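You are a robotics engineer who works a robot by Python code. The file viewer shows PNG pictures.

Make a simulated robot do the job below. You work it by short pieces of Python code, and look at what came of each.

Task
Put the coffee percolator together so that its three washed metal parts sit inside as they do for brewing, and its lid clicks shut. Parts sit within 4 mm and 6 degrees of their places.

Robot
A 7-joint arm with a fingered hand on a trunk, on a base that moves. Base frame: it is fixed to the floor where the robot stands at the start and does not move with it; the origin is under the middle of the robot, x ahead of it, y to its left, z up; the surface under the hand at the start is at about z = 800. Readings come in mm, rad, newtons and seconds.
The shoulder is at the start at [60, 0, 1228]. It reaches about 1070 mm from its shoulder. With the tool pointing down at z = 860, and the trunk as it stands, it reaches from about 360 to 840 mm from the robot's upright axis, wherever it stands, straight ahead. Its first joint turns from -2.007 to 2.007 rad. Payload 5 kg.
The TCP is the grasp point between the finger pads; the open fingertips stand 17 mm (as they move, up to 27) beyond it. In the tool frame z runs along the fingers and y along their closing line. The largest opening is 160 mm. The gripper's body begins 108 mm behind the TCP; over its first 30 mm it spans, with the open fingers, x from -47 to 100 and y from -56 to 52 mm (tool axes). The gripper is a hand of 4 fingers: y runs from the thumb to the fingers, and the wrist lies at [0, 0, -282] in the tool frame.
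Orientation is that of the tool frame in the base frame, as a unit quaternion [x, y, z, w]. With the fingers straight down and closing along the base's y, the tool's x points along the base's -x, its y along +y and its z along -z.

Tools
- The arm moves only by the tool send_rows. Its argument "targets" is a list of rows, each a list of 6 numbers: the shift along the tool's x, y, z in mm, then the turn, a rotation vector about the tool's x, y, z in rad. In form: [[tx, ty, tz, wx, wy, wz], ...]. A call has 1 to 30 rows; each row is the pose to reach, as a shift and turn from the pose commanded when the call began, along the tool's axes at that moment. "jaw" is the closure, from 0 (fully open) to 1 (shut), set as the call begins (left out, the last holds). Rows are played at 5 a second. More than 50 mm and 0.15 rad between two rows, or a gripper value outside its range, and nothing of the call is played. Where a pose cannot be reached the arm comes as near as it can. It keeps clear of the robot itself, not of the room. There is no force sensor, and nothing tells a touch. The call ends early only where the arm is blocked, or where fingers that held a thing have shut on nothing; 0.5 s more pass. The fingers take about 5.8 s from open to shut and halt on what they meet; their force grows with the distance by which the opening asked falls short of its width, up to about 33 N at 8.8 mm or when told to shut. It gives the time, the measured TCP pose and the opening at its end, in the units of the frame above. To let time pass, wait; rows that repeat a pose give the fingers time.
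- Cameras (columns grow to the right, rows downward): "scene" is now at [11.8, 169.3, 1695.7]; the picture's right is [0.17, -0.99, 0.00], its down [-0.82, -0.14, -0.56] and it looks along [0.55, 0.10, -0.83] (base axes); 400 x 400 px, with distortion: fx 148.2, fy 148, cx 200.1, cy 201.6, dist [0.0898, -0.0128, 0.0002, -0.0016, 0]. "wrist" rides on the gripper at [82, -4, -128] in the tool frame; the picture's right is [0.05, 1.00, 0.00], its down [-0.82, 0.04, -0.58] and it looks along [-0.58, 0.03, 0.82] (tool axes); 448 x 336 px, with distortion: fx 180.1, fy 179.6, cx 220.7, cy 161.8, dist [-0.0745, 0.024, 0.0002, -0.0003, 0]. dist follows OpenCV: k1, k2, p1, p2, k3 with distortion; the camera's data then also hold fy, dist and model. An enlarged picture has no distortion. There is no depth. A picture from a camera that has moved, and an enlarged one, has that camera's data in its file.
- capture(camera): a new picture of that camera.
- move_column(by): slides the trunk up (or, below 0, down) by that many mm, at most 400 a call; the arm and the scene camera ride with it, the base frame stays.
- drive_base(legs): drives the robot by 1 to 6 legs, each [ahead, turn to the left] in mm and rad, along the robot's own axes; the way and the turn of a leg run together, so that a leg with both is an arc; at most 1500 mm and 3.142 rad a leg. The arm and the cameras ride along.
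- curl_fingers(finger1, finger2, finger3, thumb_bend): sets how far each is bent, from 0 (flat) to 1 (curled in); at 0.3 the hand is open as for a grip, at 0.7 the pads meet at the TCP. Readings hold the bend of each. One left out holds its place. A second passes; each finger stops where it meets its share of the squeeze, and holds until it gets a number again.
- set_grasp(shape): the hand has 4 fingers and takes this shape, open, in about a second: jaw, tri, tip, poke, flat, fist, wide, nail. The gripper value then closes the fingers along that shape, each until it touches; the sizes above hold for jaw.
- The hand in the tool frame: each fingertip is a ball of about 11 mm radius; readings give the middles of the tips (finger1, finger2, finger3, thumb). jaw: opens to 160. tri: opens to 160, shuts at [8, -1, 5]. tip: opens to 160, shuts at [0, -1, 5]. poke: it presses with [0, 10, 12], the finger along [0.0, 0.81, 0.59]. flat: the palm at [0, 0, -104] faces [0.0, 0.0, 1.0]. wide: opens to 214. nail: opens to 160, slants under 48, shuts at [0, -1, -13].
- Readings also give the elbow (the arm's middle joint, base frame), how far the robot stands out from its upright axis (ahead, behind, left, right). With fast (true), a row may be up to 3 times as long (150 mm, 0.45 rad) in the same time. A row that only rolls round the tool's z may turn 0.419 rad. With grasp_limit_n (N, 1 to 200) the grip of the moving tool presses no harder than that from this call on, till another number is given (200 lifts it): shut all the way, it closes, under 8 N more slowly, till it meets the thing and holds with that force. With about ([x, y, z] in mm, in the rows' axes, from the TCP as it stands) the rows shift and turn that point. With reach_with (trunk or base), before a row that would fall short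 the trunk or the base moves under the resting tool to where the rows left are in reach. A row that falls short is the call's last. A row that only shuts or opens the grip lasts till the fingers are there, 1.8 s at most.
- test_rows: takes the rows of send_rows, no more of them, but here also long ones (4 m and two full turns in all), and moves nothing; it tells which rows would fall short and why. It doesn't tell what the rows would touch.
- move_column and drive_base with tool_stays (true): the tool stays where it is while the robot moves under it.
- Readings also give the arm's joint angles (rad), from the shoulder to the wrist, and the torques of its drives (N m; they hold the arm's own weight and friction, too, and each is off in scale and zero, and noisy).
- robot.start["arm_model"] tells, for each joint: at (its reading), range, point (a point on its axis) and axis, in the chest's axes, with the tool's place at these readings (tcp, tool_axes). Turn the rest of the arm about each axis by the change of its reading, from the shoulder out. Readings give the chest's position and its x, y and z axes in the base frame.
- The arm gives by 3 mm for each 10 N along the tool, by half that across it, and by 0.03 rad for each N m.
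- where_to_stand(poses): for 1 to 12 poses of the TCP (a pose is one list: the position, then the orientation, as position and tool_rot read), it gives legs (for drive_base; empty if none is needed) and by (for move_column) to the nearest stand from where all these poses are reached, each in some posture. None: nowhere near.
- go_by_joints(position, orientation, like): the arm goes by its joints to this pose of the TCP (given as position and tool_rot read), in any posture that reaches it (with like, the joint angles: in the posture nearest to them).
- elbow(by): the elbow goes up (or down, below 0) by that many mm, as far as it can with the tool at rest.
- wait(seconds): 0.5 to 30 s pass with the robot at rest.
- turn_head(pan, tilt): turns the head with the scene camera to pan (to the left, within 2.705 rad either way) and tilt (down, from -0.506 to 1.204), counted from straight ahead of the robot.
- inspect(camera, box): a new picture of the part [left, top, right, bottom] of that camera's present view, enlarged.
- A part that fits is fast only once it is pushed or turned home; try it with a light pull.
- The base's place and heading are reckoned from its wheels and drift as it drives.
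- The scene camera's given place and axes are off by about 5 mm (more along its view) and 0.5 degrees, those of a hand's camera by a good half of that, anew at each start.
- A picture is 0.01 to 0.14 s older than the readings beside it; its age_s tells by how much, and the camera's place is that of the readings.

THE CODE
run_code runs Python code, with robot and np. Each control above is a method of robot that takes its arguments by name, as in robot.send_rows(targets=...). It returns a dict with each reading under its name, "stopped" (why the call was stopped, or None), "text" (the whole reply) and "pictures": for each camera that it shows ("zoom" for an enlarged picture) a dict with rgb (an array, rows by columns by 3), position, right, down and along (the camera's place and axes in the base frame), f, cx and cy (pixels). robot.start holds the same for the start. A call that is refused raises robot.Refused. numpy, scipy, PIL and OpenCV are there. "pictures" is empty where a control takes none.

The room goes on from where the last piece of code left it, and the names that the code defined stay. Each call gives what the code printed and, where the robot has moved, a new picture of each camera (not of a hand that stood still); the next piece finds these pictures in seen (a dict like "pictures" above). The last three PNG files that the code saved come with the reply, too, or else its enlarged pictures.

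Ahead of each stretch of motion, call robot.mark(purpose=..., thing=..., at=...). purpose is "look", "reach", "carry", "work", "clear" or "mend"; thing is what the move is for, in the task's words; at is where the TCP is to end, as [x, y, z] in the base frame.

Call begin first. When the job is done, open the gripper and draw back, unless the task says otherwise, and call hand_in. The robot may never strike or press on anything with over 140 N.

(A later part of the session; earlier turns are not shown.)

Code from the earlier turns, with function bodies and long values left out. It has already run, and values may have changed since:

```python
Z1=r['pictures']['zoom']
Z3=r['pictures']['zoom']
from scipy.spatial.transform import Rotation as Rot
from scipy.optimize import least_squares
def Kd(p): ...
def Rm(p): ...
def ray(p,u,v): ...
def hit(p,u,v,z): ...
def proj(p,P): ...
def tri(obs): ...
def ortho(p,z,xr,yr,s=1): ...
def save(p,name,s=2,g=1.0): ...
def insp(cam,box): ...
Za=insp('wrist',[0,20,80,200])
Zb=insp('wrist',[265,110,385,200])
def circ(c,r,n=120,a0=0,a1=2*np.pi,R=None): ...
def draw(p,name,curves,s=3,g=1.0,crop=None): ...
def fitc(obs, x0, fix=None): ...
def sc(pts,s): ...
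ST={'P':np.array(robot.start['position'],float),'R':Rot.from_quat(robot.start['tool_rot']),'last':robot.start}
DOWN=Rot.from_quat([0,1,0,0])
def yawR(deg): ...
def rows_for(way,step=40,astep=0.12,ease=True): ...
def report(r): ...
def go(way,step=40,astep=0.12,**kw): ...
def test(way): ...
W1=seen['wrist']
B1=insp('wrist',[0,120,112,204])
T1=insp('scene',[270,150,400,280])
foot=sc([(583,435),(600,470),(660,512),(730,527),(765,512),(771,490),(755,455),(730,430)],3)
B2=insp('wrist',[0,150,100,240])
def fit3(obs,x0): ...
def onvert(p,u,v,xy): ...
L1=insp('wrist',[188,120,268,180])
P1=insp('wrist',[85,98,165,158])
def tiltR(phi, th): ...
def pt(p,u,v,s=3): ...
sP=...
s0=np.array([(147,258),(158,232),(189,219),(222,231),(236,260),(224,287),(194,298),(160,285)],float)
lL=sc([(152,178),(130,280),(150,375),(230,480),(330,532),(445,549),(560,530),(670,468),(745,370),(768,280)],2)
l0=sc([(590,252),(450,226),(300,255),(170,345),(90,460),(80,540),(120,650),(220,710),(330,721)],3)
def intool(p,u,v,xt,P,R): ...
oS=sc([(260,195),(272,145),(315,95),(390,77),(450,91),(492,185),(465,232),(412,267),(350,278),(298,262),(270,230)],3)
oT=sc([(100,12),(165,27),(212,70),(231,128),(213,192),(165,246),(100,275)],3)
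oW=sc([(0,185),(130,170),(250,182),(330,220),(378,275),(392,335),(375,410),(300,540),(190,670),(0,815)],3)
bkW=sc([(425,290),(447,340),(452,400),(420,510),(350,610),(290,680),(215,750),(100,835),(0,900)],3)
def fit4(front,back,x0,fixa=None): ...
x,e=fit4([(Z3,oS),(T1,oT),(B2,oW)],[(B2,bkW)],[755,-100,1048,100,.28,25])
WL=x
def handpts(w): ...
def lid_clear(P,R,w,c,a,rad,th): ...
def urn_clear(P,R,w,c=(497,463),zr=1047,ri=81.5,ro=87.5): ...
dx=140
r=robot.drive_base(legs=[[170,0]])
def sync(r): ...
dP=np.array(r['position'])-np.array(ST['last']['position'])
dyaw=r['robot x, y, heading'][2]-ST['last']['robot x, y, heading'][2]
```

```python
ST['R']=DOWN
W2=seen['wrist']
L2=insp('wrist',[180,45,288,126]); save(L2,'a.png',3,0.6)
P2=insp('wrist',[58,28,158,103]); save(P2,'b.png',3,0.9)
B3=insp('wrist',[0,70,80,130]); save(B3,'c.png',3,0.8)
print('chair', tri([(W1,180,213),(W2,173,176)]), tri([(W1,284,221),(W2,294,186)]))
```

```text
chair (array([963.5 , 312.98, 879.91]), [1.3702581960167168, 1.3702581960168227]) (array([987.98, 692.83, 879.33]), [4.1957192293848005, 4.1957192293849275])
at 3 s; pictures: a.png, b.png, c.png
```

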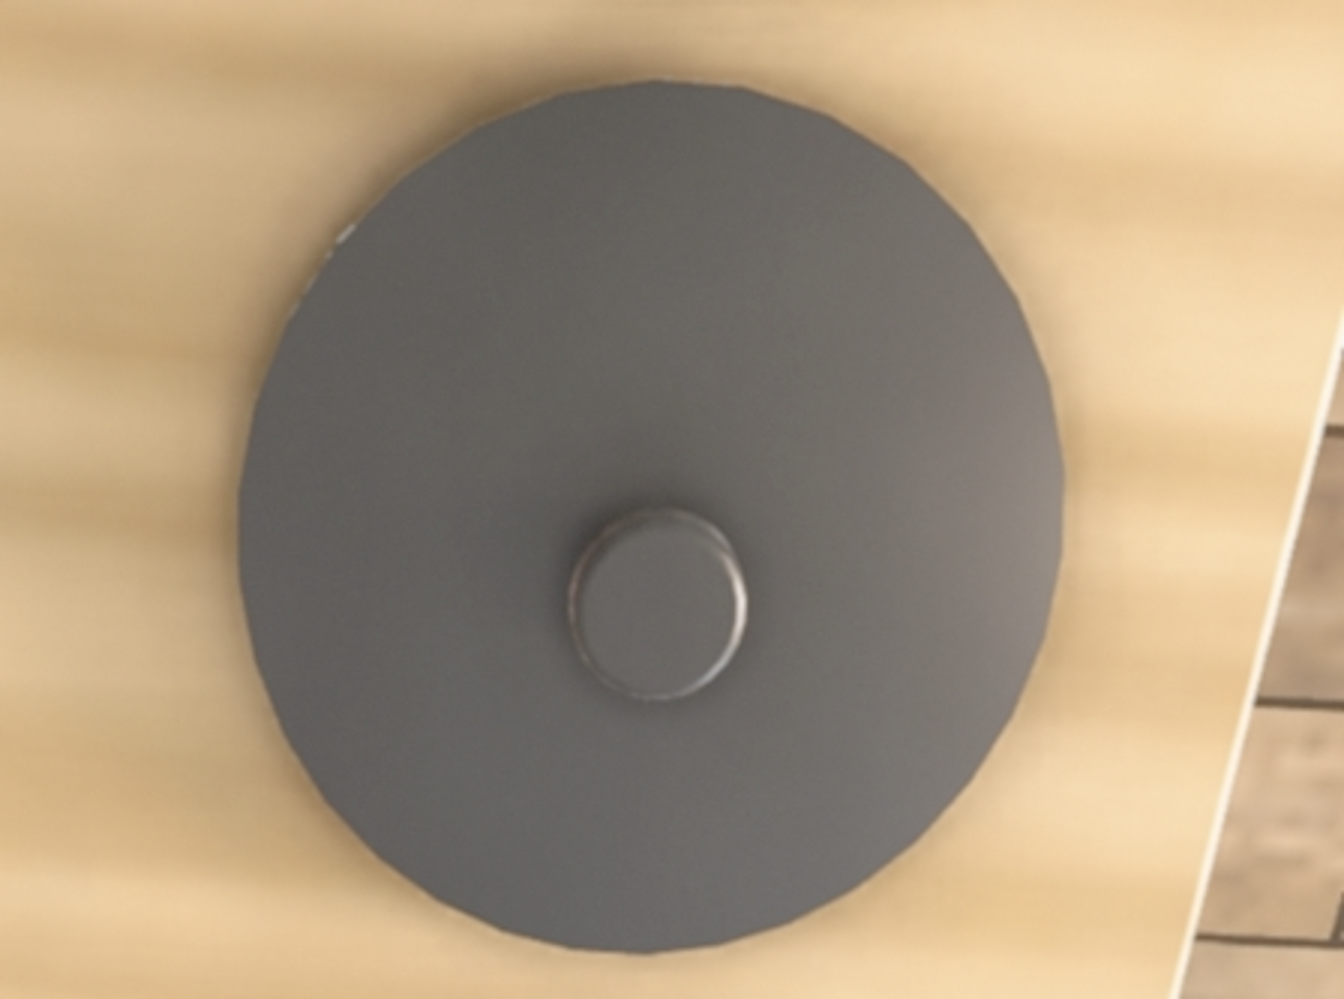

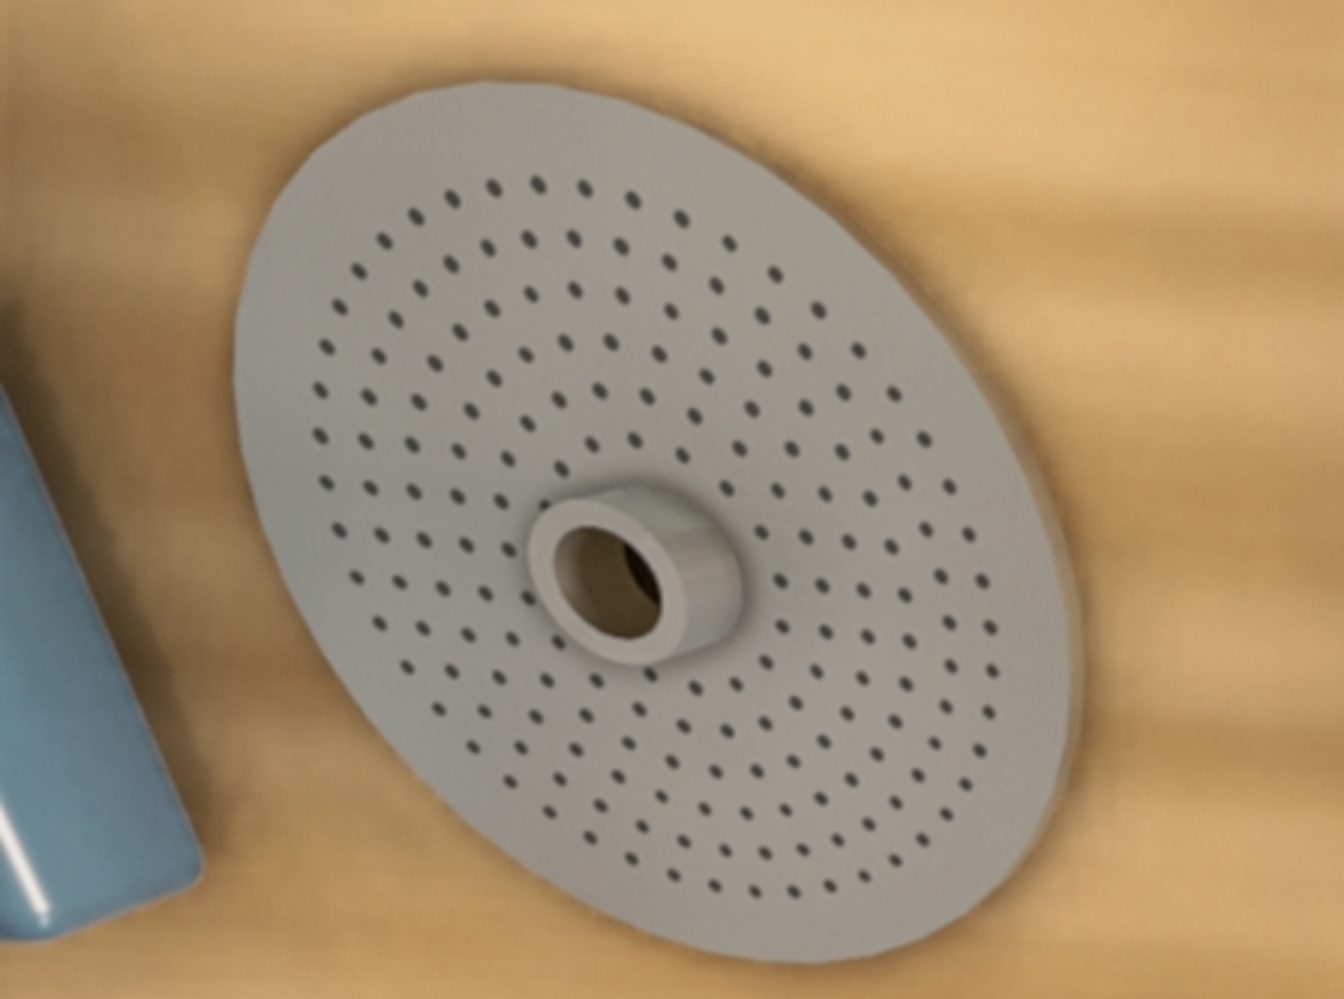

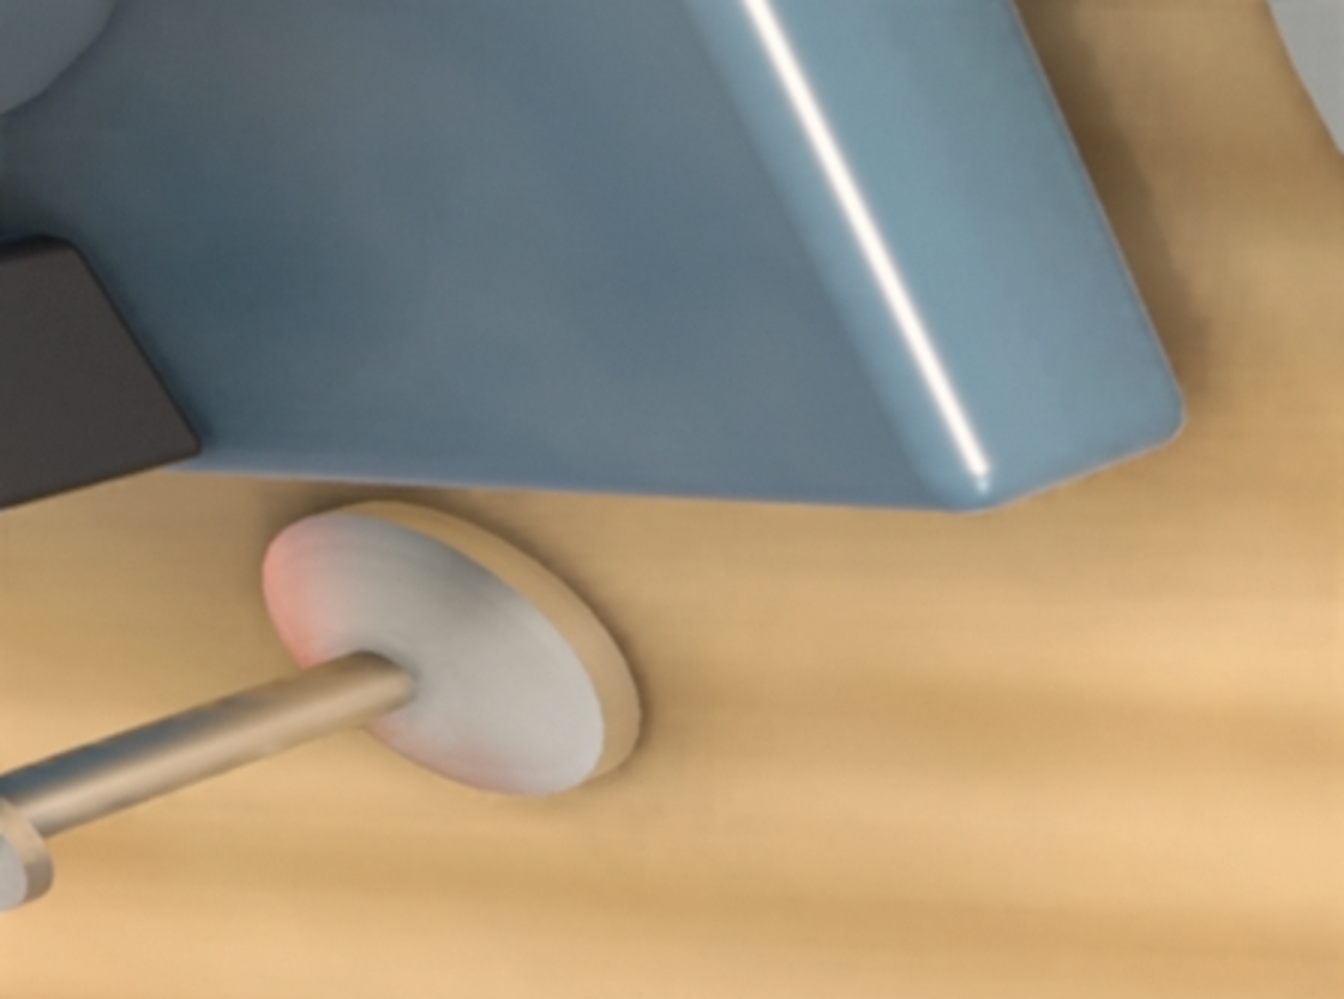

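```python
f3=sc([(263,580),(285,528),(345,514),(430,537),(520,597),(585,670),(604,740),(585,783),(535,795),(450,777),(380,740),(295,660)],3)
print('foot',fitc([(B3,f3),(B1,foot)],[800,-110,810,24]),fitc([(B3,f3)],[800,-110,810,24],{2:808}))
fb3=sc([(420,505),(500,542),(580,608),(625,670),(640,725),(625,760)],3)
print('foot bottom',fitc([(B3,fb3)],[800,-110,800,24],{2:800,3:24.5}))
s2=sc([(233,370),(265,215),(360,120),(485,81),(620,100),(770,175),(900,285),(1010,450),(1070,670),(1040,820),(950,920),(815,962),(640,925),(480,830),(350,690),(262,530)],3)
print('spreader',fitc([(P2,s2),(Z1,s0)],[690,160,810,76]),fitc([(P2,s2),(P1,sP)],[690,160,810,76]))
h2=sc([(528,550),(542,512),(580,499),(640,525),(685,600),(673,648),(635,665),(565,630)],3);h2i=sc([(554,562),(590,526),(635,548),(663,603),(630,639),(580,615)],3)
for z in (826,830,834):print('hub',fitc([(P2,h2)],[690,160,z,13],{2:z}),fitc([(P2,h2i)],[690,160,z,13],{2:z}))
l2=sc([(238,520),(285,325),(400,180),(560,95),(655,80),(830,118),(970,222),(1050,385),(1064,490),(1012,715),(915,840),(790,921),(645,953),(500,930),(330,805),(260,675)],3)
print('lid',fitc([(L2,l2),(L1,lL),(Zb,l0)],[730,470,815,88]),fitc([(L2,l2)],[730,470,815,88],{2:810}))
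CAM=np.array([82,-4,-128.])
def visible(P,R,w,pts):
    S=handpts(w);S=S[S[:,2]>-115];o=CAM;out=''
    for X in pts:
        d=R.inv().apply(np.array(X)-P)-o;d/=np.linalg.norm(d)
        v=S[:,:3]-o;dist=np.linalg.norm(np.cross(v,d),axis=1)
        c=np.array([[0.05,1,0],[-.82,.04,-.58],[-.58,.03,.82]])@d
        out+='o' if (abs(c[0]/c[2])>1.25 or abs(c[1]/c[2])>.92) else ('x' if (dist<S[:,3]).any() else '.')
    return out
pts=[(799,-112,z) for z in (810,890,950,980,1000,1020)]+[(765+0.27*(z-1000),-100,z) for z in (960,1000,1050,1100,1140)]+[(778,0,1045)]
for P in ([830,70,1180],[850,70,1180],[820,120,1180],[830,60,1220]):
    print(P,[(ph,visible(np.array(P),tiltR(ph,27),30,pts)) for ph in (60,75,90,105,120)])
```

```text
foot (array([ 803.43, -118.61,  802.3 ,   25.04]), 0.4091858742627822) (array([ 801.24, -111.93,  808.  ,   24.9 ]), 0.3562575426983981)
foot bottom (array([ 801.89, -112.54,  800.  ,   24.5 ]), 0.5596988359931357)
spreader (array([689.94, 152.92, 804.91,  77.22]), 0.9522727112395589) (array([689.94, 151.5 , 802.98,  77.47]), 0.9902019554115816)
hub (array([689.82, 153.17, 826.  ,  14.08]), 0.09449291402633614) (array([689.83, 153.44, 826.  ,   9.61]), 0.1054693422397885)
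hub (array([689.16, 155.58, 830.  ,  13.96]), 0.09368240089554918) (array([689.16, 155.85, 830.  ,   9.53]), 0.10456642636397488)
hub (array([688.5 , 158.  , 834.  ,  13.84]), 0.092872042768722) (array([688.5 , 158.26, 834.  ,   9.45]), 0.10366356226062252)
lid (array([724.41, 471.32, 807.07,  90.51]), 1.1177457146553527) (array([723.36, 472.42, 810.  ,  89.93]), 0.1949054071806884)
[830, 70, 1180] [(60, '...xxx...xx.'), (75, '............'), (90, '........x...'), (105, '.........xx.'), (120, '..........x.')]
[850, 70, 1180] [(60, '..........x.'), (75, '............'), (90, '........xx..'), (105, '.........xx.'), (120, '..........x.')]
[820, 120, 1180] [(60, '..xxxx..xxx.'), (75, '............'), (90, '........x...'), (105, '.....x..xxx.'), (120, '.........xx.')]
[830, 60, 1220] [(60, '.....x...xx.'), (75, '............'), (90, '............'), (105, '..........x.'), (120, '............')]
at 3 s; pictures: none, as the robot has not moved
```

```python
way=[([835,80,1180],tiltR(75,27))]
test(way)
robot.mark(purpose='reach',thing='percolator stem',at=[835,80,1180])
r=go(way,astep=0.10,jaw=0.81)
```

```text
every row is in reach
fingertips at the last pose, as now bent (base frame): [[927.0, 79.0, 1161.0], [920.0, 53.0, 1174.0], [913.0, 27.0, 1188.0], [745.0, 101.0, 1176.0]]
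stopped None t 7.7 pos [836.5, 75.5, 1179.3] cmd [ 835.   80. 1180.] rot err [ 0.14  0.2  -0.09] w 29.4
 tips [[30.6, 25.9, 6.0], [0.4, 25.8, 5.9], [-30.5, 26.4, 5.6], [-0.2, -28.3, 4.2]] bend [0.62, 0.62, 0.62, 0.63]
 q [-0.422, 0.71, -0.215, 1.14, -0.864, 1.873, -0.054] tau [0.66, -32.08, -1.82, -11.87, -1.13, -0.15, 0.08] elbow [488.9, 111.5, 1496.8]
at 8 s; pictures: scene, wrist
```

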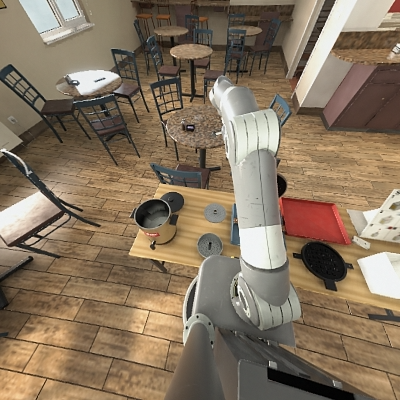

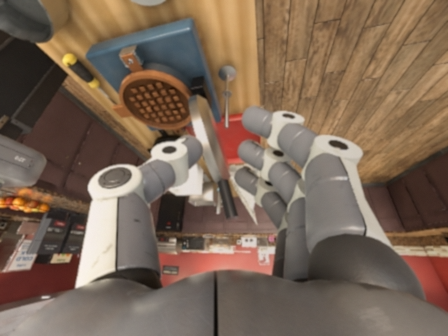

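```python
W3=seen['wrist']
C1=insp('wrist',[165,55,275,137]); save(C1,'a.png',3,0.8)
C2=insp('wrist',[150,125,290,230]); save(C2,'b.png',3,0.7)
print(r['text'])
```

```text
t: 7.7
position: [836.5, 75.5, 1179.3]
tool_rot: [0.772, 0.592, -0.186, 0.14]
gripper_width: 29.4
shape: jaw
bend: [0.62, 0.62, 0.62, 0.63]
fingertips: [[30.6, 25.9, 6.0], [0.4, 25.8, 5.9], [-30.5, 26.4, 5.6], [-0.2, -28.3, 4.2]]
joint angles: [-0.422, 0.71, -0.215, 1.14, -0.864, 1.873, -0.054]
joint torques: [0.66, -32.08, -1.82, -11.87, -1.13, -0.15, 0.08]
elbow: [488.9, 111.5, 1496.8]
joints allow a turn about the tool's z of: [4.538, -2.967]
trunk travel left (down, up): [-837.0, 153.0]
robot x, y, heading: [170.0, 2.3, 0.0]
stands out: [758.0, 302.0, 345.0, 345.0]
chest position: [170.6, 1.1, 1227.2]
chest axes: [[1.0, 0.0002, 0.0], [-0.0002, 1.0, 0.0], [0.0, 0.0, 1.0]]
head pan, tilt: [0.173, 0.979]
at 8 s; pictures: a.png, b.png
```

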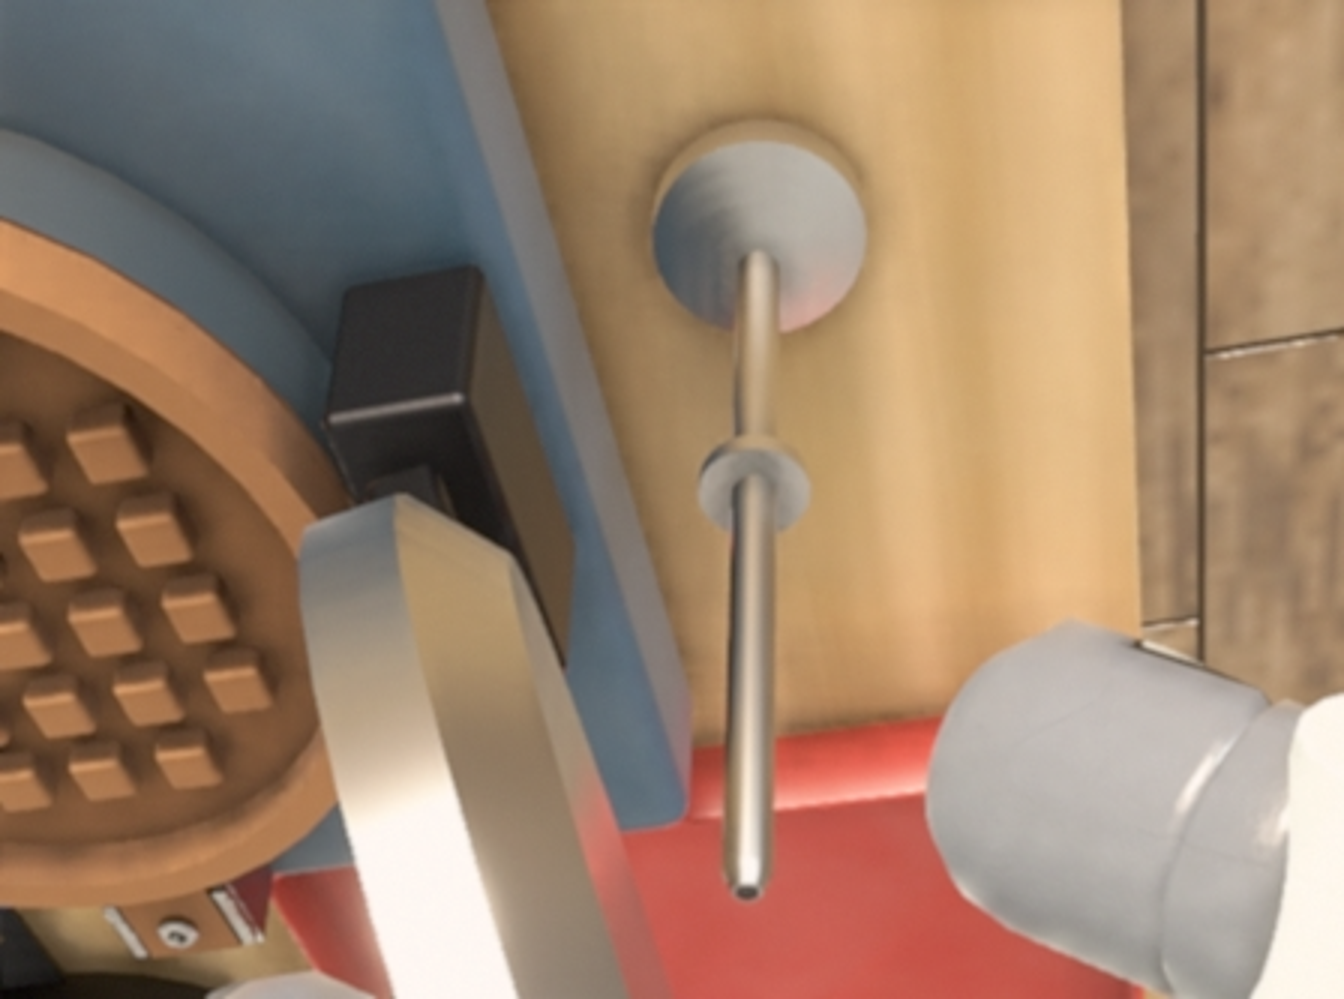

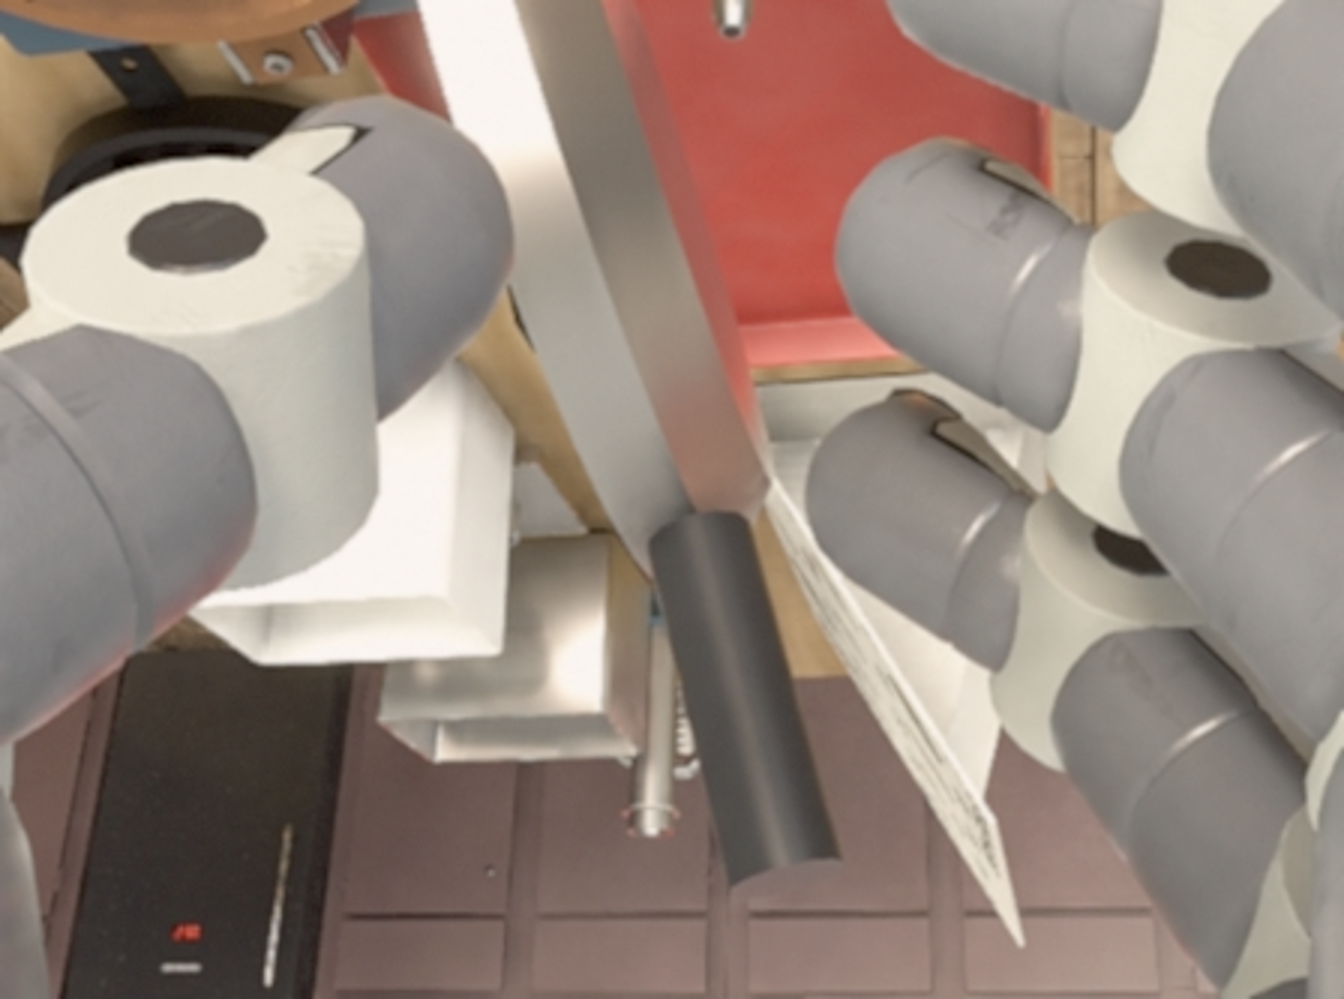

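```python
f4=sc([(653,238),(680,172),(760,140),(835,167),(867,235),(840,300),(790,331),(725,329),(680,300)],3)
print('foot',fitc([(C1,f4),(B3,f3)],[800,-110,810,24]),fitc([(C1,f4)],[800,-110,810,24],{2:806}))
F=fitc([(C1,f4),(B3,f3)],[800,-110,810,24])[0]
print('foot bottom',onvert(*pt(C1,760,120),F[:2]+np.array([.2,.98])*F[3]))
print('top',onvert(*pt(C1,747,891),F[:2]),'collar',onvert(*pt(C1,754,490),F[:2]))
co=sc([(698,492),(712,460),(754,447),(795,459),(811,490),(797,520),(712,522)],3)
print(fitc([(C1,co)],[800,-110,890,12],{2:onvert(*pt(C1,754,490),F[:2])[2]}))
print('dia',np.linalg.norm(onvert(*pt(C1,725,860),F[:2])-onvert(*pt(C1,773,860),F[:2])))
def ony(p,u,v,y):
    w=ray(p,u,v);o=np.array(p['position']);return o+w*(y-o[1])/w[1]
print('screw',tri([pt(C1,177,934),pt(T1,191,491)]), tri([pt(C1,177,934),pt(Za,213,381,2)]))
for y in (-95,-100):
  print('handle',[ony(*pt(C2,*uv),y) for uv in ((650,540),(750,520),(732,888),(840,860))])
# back flat of the waffle lid
near=list(sc([(512,556),(520,630),(545,720),(590,860),(620,995)],3)); near2=list(sc([(610,30),(655,190),(705,330),(750,450),(768,490)],3))
far=list(sc([(540,610),(570,690),(620,830),(668,995)],3)); far2=list(sc([(650,70),(700,220),(745,350),(765,440)],3))
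mid=list(sc([(397,500),(400,590),(425,700),(465,850),(512,995)],3)); mid2=list(sc([(520,30),(570,200),(630,360),(690,505)],3))
fr=list(sc([(300,560),(310,670),(345,800),(388,990)],3)); fr2=list(sc([(420,20),(520,320),(580,460),(640,565)],3))
def rs(obs): return [(np.array(p['position']),np.array([ray(p,u,v) for u,v in pts])) for p,pts in obs]
def raydist(RR,c0,n,rad):
    e1=np.array([0,1.,0]);e2=np.cross(n,e1);t=np.linspace(0,2*np.pi,1440)
    C=c0+rad*(np.outer(np.cos(t),e1)+np.outer(np.sin(t),e2));o=[]
    for c,w in RR:
        for ww in w: o.append(np.linalg.norm(np.cross(C-c,ww),axis=1).min())
    return o
RF=rs([(C1,fr),(C2,fr2),(B2,oW)]);RFs=rs([(Z3,oS),(T1,oT)]);RM=rs([(C1,mid),(C2,mid2),(B2,bkW)]);RB=rs([(C1,near+far),(C2,near2+far2)])
def f(x):
    n=np.array([-np.cos(x[4]),0,np.sin(x[4])])
    return np.array(raydist(RF,x[:3],n,x[3])+[.3*d for d in raydist(RFs,x[:3],n,x[3])]+raydist(RM,x[:3]-n*x[5],n,x[3])+raydist(RB,x[:3]-n*x[6],n,x[7]))
s=least_squares(f,[750,-98,1050,100,.24,15,28,80],x_scale=[1,1,1,1,.01,1,1,1],diff_step=1e-4);print(s.x,np.degrees(s.x[4]),np.sqrt(np.mean(s.fun**2)));WL=s.x
n=np.array([-np.cos(WL[4]),0,np.sin(WL[4])]);Rl=np.array([[0,1,0],np.cross(n,[0,1,0]),n]).T
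cv=[circ(WL[:3],WL[3],R=Rl),circ(WL[:3]-n*WL[5],WL[3],R=Rl),circ(WL[:3]-n*WL[6],WL[7],R=Rl)]
draw(C1,'a.png',cv,2);draw(C2,'b.png',cv,2)
```

```text
foot (array([ 801.91, -114.62,  805.86,   25.07]), 0.42302263133565426) (array([ 801.69, -114.9 ,  806.  ,   25.2 ]), 0.19723299249614695)
foot bottom [806.28 -89.91 799.2 ]
top [ 801.33 -114.5   998.63] collar [ 801.37 -114.51  889.25]
(array([ 801.27, -115.12,  889.25,   12.3 ]), 0.155366161528652)
dia 9.345369757030822
screw (array([ 615.44, -229.9 ,  897.74]), [0.7632360405697002, 0.763236040569694]) (array([ 611.69, -236.55,  893.27]), [1.5226700022070103, 1.5226700022069473])
handle [array([ 790.68,  -95.  , 1136.98]), array([ 810.46,  -95.  , 1133.96]), array([ 807.87,  -95.  , 1202.78]), array([ 826.9 ,  -95.  , 1198.27])]
handle [array([ 789.43, -100.  , 1134.98]), array([ 809.54, -100.  , 1131.91]), array([ 806.9 , -100.  , 1201.89]), array([ 826.25, -100.  , 1197.3 ])]
[ 755.72  -99.4  1041.57   99.17    0.29    7.08   33.41  117.17] 16.799188205901064 3.047073611208961
at 8 s; pictures: a.png, b.png
```

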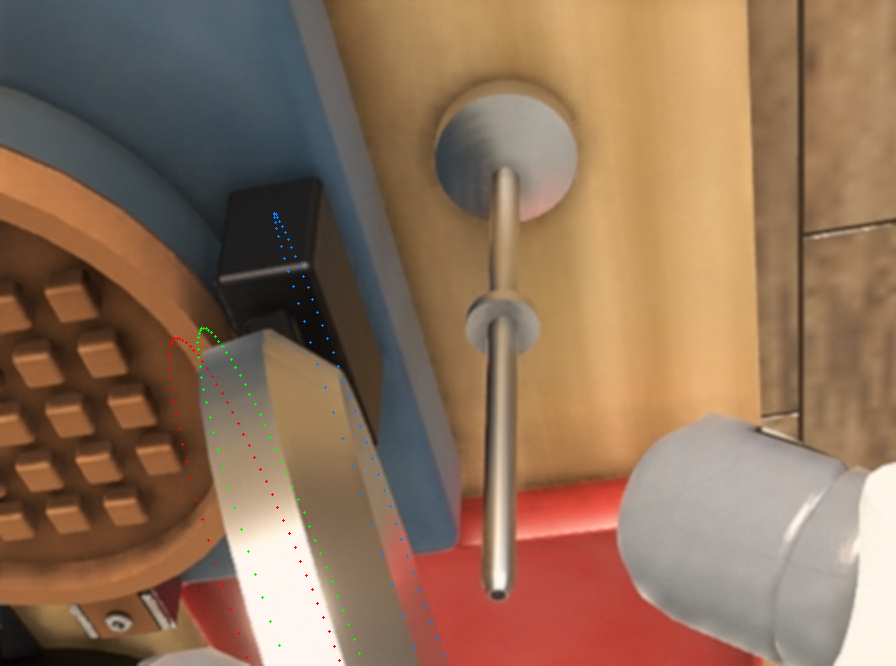

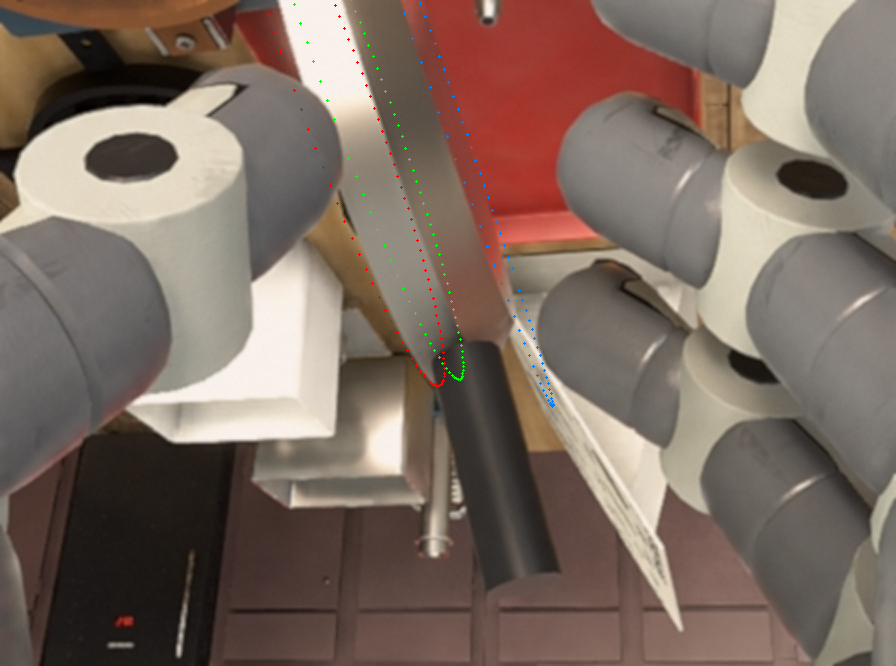

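```python
best=None
for x0 in ([760,-100,1045,92,.26,15,28,70],[762,-100,1042,95,.28,15,30,75],[758,-100,1045,90,.26,16,30,72]):
    s=least_squares(lambda x:np.r_[f(x),x[1]+100],x0,x_scale=[1,1,1,1,.01,1,1,1],diff_step=1e-4,loss='soft_l1')
    if best is None or s.cost<best.cost: best=s
WL=best.x;print(WL,np.degrees(WL[4]),np.sqrt(np.mean(best.fun**2)))
n=np.array([-np.cos(WL[4]),0,np.sin(WL[4])]);Rl=np.array([[0,1,0],np.cross(n,[0,1,0]),n]).T
cv=[circ(WL[:3],WL[3],R=Rl),circ(WL[:3]-n*WL[5],WL[3],R=Rl),circ(WL[:3]-n*WL[6],WL[7],R=Rl)]
draw(C1,'a.png',cv,2);draw(C2,'b.png',cv,2)
cb=WL[:3]-n*WL[6];print('back centre',cb,'gap at z',[(z,round(float(-(np.array([801.4,-114.6,z])-cb)@n),1)) for z in (920,950,970,985,999)])
```

```text
[ 757.28 -107.63 1037.47   98.92    0.26   16.05   30.     87.9 ] 14.834119050648065 1.6220975483143976
back centre [ 786.28 -107.63 1029.79] gap at z [(920, 42.7), (950, 35.0), (970, 29.9), (985, 26.1), (999, 22.5)]
at 8 s; pictures: a.png, b.png
```

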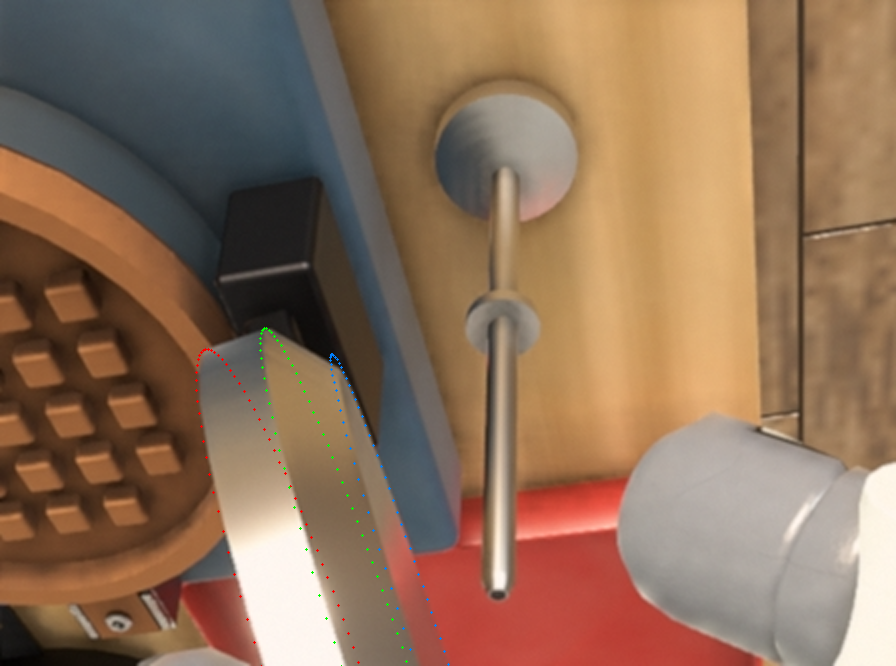

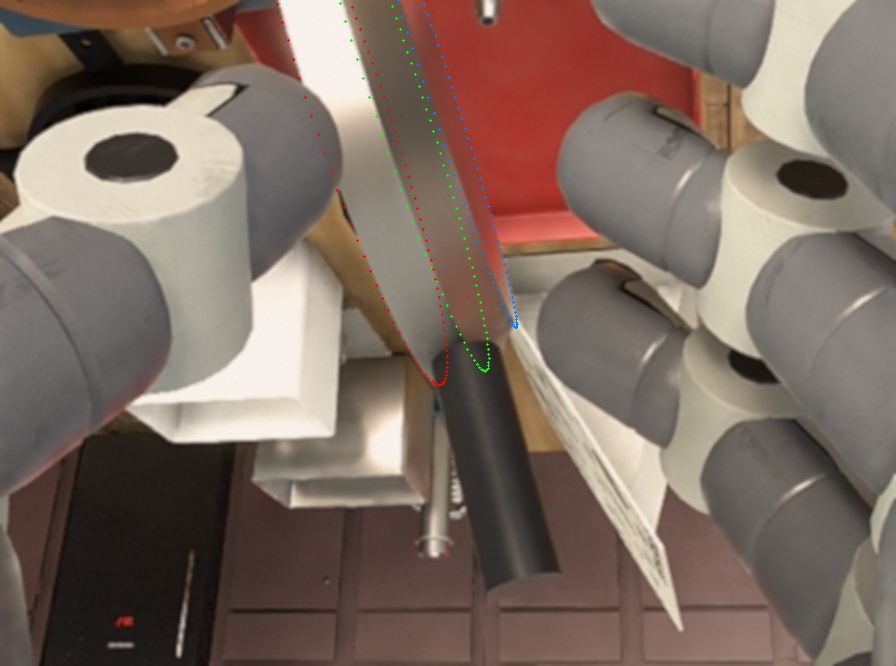

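```python
up=np.cross([0,1,0],n); up*=np.sign(up[2])
def waffle_clear(P,R,w):
    S=handpts(w);Q=R.apply(S[:,:3])+P
    d1=lid_clear(P,R,w,WL[:3],WL[4],WL[3],WL[5]+3);d2=lid_clear(P,R,w,WL[:3],WL[4],WL[7]+2,WL[6])
    a=np.array([798,-105,1130.]);b=np.array([817,-105,1200.]);t=np.clip((Q-a)@(b-a)/((b-a)@(b-a)),0,1)
    D=np.linalg.norm(Q-a-np.outer(t,b-a),axis=1)-11-S[:,3]
    return min([d1,d2,(D.min(),S[D.argmin()])],key=lambda q:q[0])
PIN=np.array([0,-1,5.])
for th in (35,40,45,50,55):
    print(th,[(ph,round(float(waffle_clear(np.array([801.4,-114.6,980])-tiltR(ph,th).apply(PIN),tiltR(ph,th),19)[0]),1)) for ph in (20,25,30,35,40,45,50)])
print(waffle_clear(np.array([801.4,-114.6,980])-tiltR(35,45).apply(PIN),tiltR(35,45),19),waffle_clear(np.array([801.4,-114.6,980])-tiltR(35,45).apply(PIN),tiltR(35,45),7))
for th in (40,45,50):
  for g in (181,171):
    o=[]
    for lean in (0,4,6,8,10):
        a=np.radians(lean);p=np.array([497-g*np.sin(a),463,835+g*np.cos(a)+25*np.sin(a)]);R=tiltR(0,th-lean)
        o.append((lean,round(float(urn_clear(p-R.apply(PIN),R,19)),1)))
    print('urn',th,g,o)
```

```text
35 [(20, -3.6), (25, -1.1), (30, -0.0), (35, -4.7), (40, -9.5), (45, -14.4), (50, -19.1)]
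40 [(20, -2.7), (25, -0.3), (30, 2.2), (35, 1.5), (40, -1.7), (45, -6.7), (50, -11.6)]
45 [(20, -1.7), (25, 0.7), (30, 3.2), (35, 3.3), (40, 0.1), (45, -3.3), (50, -8.5)]
50 [(20, -0.5), (25, 1.9), (30, 4.2), (35, 4.0), (40, 1.8), (45, -1.5), (50, -5.4)]
55 [(20, 1.0), (25, 3.2), (30, 5.4), (35, 3.9), (40, 2.5), (45, -0.0), (50, -3.3)]
(np.float64(3.3325580013163716), array([  0.  , -34.17, -22.36,  16.  ])) (np.float64(2.348308833984399), array([-30. ,  14.5,   6. ,  11. ]))
urn 40 181 [(0, -8.8), (4, 2.0), (6, 6.8), (8, 11.2), (10, 8.7)]
urn 40 171 [(0, -13.0), (4, -2.3), (6, 3.5), (8, 9.0), (10, 10.4)]
urn 45 181 [(0, -13.0), (4, -3.2), (6, 3.1), (8, 9.0), (10, 10.0)]
urn 45 171 [(0, -13.0), (4, -7.5), (6, -1.1), (8, 5.4), (10, 10.7)]
urn 50 181 [(0, -13.0), (4, -6.3), (6, -0.7), (8, 5.0), (10, 10.4)]
urn 50 171 [(0, -13.0), (4, -13.0), (6, -7.2), (8, -0.6), (10, 5.7)]
at 8 s; pictures: none, as the robot has not moved
```

```python
P=np.array(ST['last']['position']);R=Rot.from_quat(ST['last']['tool_rot'])
print('thumb DIP',intool(*pt(C2,197,236),14,P,R),'edge',intool(*pt(C2,22,262),14,P,R),intool(*pt(C2,367,235),14,P,R),'PIP',intool(W3,115,177,17,P,R),intool(W3,88,185,17,P,R))
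print('f2 DIP',intool(*pt(C2,1218,268),12,P,R),intool(*pt(C2,1088,250),12,P,R),'f1 PIP',intool(W3,338,145,42,P,R))
def rayt(p,u,v,P,R): return R.inv().apply(np.array(p['position'])-P),R.inv().apply(ray(p,u,v))
tips=np.array(ST['last']['fingertips'])
for i,ps in ((3,[(514,240),(490,165),(430,112),(380,95)]),(1,[(835,245),(860,180),(920,143),(850,310)]),(2,[(806,490),(830,430),(825,555)])):
    print(i,[round(float(np.linalg.norm(np.cross(tips[i]-rayt(*pt(C2,*q),P,R)[0],rayt(*pt(C2,*q),P,R)[1]))),1) for q in ps])
ST['P']=P.copy()
STEM=np.array([801.4,-114.6,969.])
RG=tiltR(32,44);G=STEM-RG.apply(PIN)
pre=G+np.array([22,10,30.])
way=[([850,-20,1060],tiltR(40,40)),(pre,RG)]
rows,_,_=rows_for(way,10,0.03)
print('min clear',min(waffle_clear(ST['P']+ST['R'].apply(q[:3]),ST['R']*Rot.from_rotvec(q[3:]),24)[0] for q in rows), waffle_clear(G,RG,20),waffle_clear(G,RG,0))
test(way+[(G,RG)])
```

```text
thumb DIP [ 14.   -38.04 -20.2 ] edge [ 14.   -49.55 -24.78] [ 14.   -25.56 -18.99] PIP [ 17.   -59.17 -54.78] [ 17.   -69.95 -61.9 ]
f2 DIP [ 12.    41.04 -15.  ] [ 12.    31.   -13.16] f1 PIP [ 42.    53.82 -53.15]
3 [11.9, 11.6, 11.9, 12.5]
1 [12.4, 11.7, 10.5, 12.6]
2 [12.8, 12.5, 12.3]
min clear 20.084664296917808 (np.float64(7.035882753034329), array([-30.,  21.,   6.,  11.])) (np.float64(1.9133063625254128), array([-30.,  11.,   6.,  11.]))
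every row is in reach
fingertips at the last pose, as now bent (base frame): [[831.0, -123.0, 948.0], [813.0, -134.0, 969.0], [794.0, -146.0, 989.0], [785.0, -88.0, 970.0]]
at 8 s; pictures: scene, wrist
```

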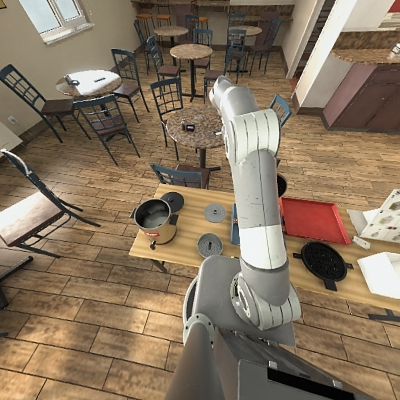

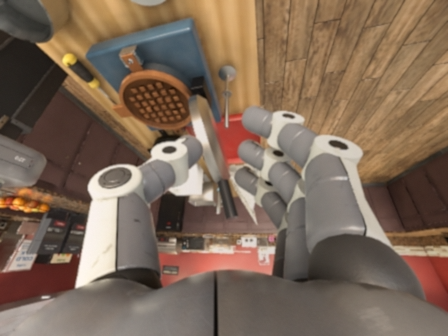

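```python
RG=tiltR(33,44);STEM=np.array([801.4,-114.6,968.]);G=STEM-RG.apply(PIN);pre=G+np.array([22,14,30.])
robot.mark(purpose='reach',thing='percolator stem',at=[float(v) for v in G])
r=go([([850,-20,1060],tiltR(42,40),30),(pre,RG,18)],jaw=0.86)
D1=insp('wrist',[150,60,310,230]); 
st=np.array([(801.4,-114.6,z) for z in np.arange(806,1000,3.2)])
draw(D1,'a.png',[st],2,0.8)
```

```text
stopped None t 10.6 pos [823.7, -93.7, 1001.7] cmd [ 826.86  -99.55 1001.6 ] rot err [-0.03 -0.03  0.09] w 22.0
 tips [[30.2, 21.7, 6.4], [-0.5, 22.1, 6.9], [-30.2, 21.3, 7.0], [0.4, -23.7, 4.1]] bend [0.64, 0.64, 0.64, 0.65]
 q [-0.154, 1.262, -0.394, 0.726, -0.908, 2.283, 0.072] tau [1.43, -36.94, -3.91, -10.6, -1.22, 0.11, 0.04] elbow [605.2, 43.6, 1312.7]
at 11 s; pictures: scene, wrist, a.png
```

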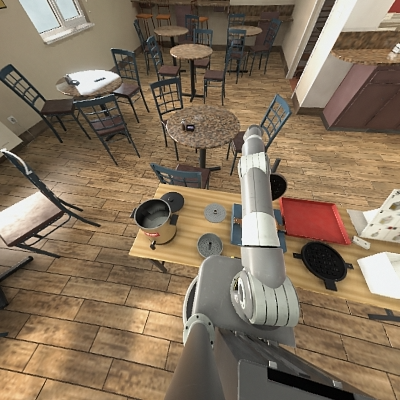

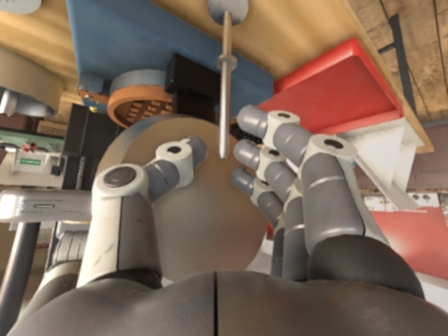

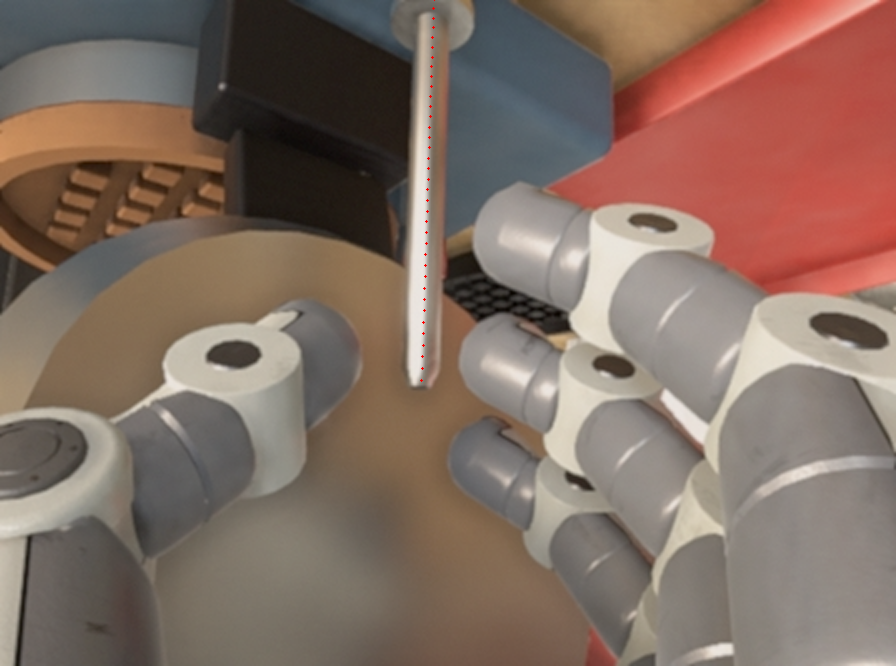

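```python
print('top',tri([pt(C1,747,891),pt(D1,420,388,2)]))
D1b=insp('wrist',[170,0,290,90])
ST['P']=np.array([824.8,-94.7,1002.1])
G2=G+np.array([-.2,.3,0])
r=go([(G2+np.array([5,3.2,7]),RG,10),(G2,RG,3)])
D2=insp('wrist',[160,105,290,203]); 
def tipsw(r):
    return Rot.from_quat(r['tool_rot']).apply(np.array(r['fingertips']))+np.array(r['position'])
print(tipsw(r),(tipsw(r)[1]+tipsw(r)[3])/2)
draw(D2,'a.png',[st,tipsw(r)],2,0.8)
draw(D1b,'b.png',[st,circ([801.4,-114.6,806],25)],2,0.8)
```

```text
top (array([ 801.72, -113.58,  999.99]), [0.49843207198211265, 0.4984320719819348])
stopped None t 12.4 pos [804.5, -114.3, 973.0] cmd [ 804.66 -113.25  971.6 ] rot err [-0.1  -0.16  0.15] w 22.0
 tips [[30.2, 21.7, 6.4], [-0.5, 22.1, 6.9], [-30.2, 21.3, 7.0], [0.4, -23.7, 4.1]] bend [0.64, 0.64, 0.64, 0.65]
 q [-0.143, 1.223, -0.367, 0.883, -0.817, 2.082, 0.209] tau [1.07, -36.76, -3.26, -10.03, -1.02, 0.22, 0.1] elbow [604.0, 43.0, 1325.3]
[[ 830.9  -123.07  947.51]
 [ 812.28 -135.63  968.44]
 [ 793.84 -146.64  988.97]
 [ 789.41  -95.86  969.7 ]] [ 800.84 -115.75  969.07]
at 12 s; pictures: scene, wrist, a.png, b.png
```

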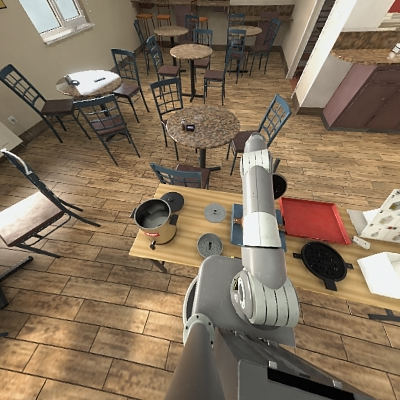

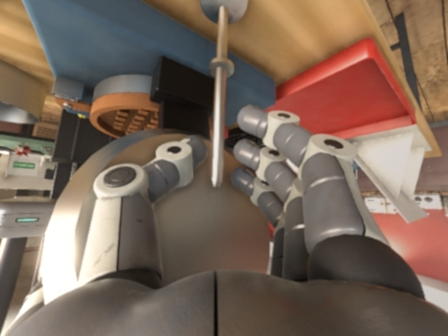

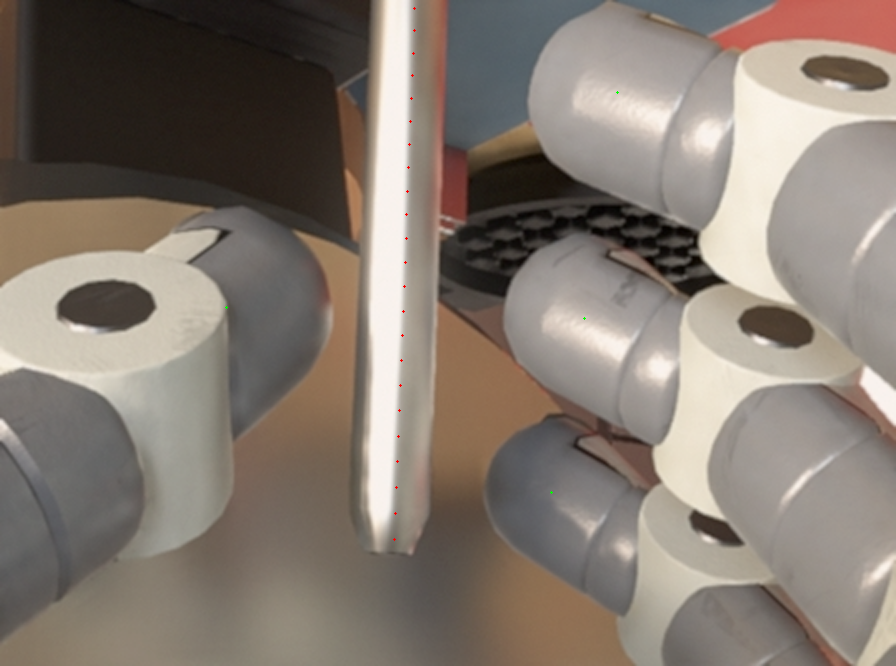

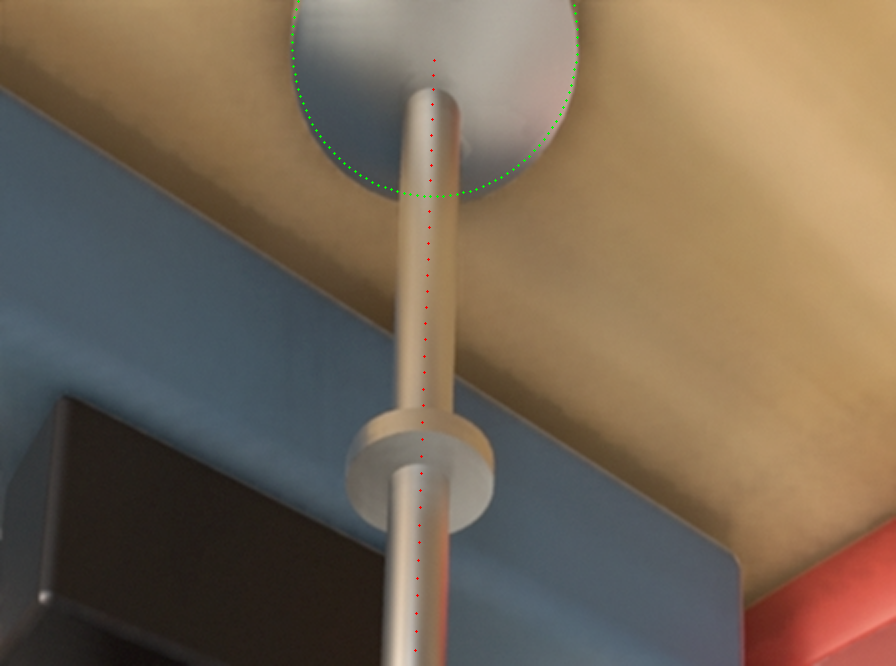

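```python
p=ST['P']+np.array([.7,1.4,0])
r=go([(p,RG)]*6,jaw=1.0,grasp_limit_n=15)
D3=insp('wrist',[160,105,290,203]); draw(D3,'a.png',[st,tipsw(r)],2,0.8)
print((tipsw(r)[1]+tipsw(r)[3])/2); print(r['text'])
```

```text
stopped None t 14.0 pos [806.7, -113.7, 971.7] cmd [ 805.36 -111.85  971.6 ] rot err [ 0.01 -0.24  0.36] w 0.3
 tips [[30.2, 6.5, 4.2], [-0.3, 5.7, 5.0], [-29.6, 8.1, 5.3], [-0.7, -6.4, 1.2]] bend [0.71, 0.72, 0.71, 0.72]
 q [-0.145, 1.223, -0.365, 0.881, -0.817, 2.079, 0.209] tau [0.82, -36.58, -3.28, -8.34, -0.74, 1.55, 0.11] elbow [603.9, 41.7, 1323.3]
[ 804.42 -114.79  969.81]
t: 14.0
position: [806.7, -113.7, 971.7]
tool_rot: [0.889, 0.266, -0.357, 0.108]
gripper_width: 0.3
shape: jaw
bend: [0.71, 0.72, 0.71, 0.72]
fingertips: [[30.2, 6.5, 4.2], [-0.3, 5.7, 5.0], [-29.6, 8.1, 5.3], [-0.7, -6.4, 1.2]]
joint angles: [-0.145, 1.223, -0.365, 0.881, -0.817, 2.079, 0.209]
joint torques: [0.82, -36.58, -3.28, -8.34, -0.74, 1.55, 0.11]
elbow: [603.9, 41.7, 1323.3]
joints allow a turn about the tool's z of: [3.84, -3.316]
trunk travel left (down, up): [-837.0, 153.0]
robot x, y, heading: [170.0, 2.3, 0.0]
stands out: [864.0, 302.0, 345.0, 345.0]
chest position: [171.3, -0.2, 1227.5]
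chest axes: [[1.0, 0.0001, -0.0006], [-0.0001, 1.0, 0.0001], [0.0006, -0.0001, 1.0]]
head pan, tilt: [0.173, 0.979]
at 14 s; pictures: scene, wrist, a.png
```

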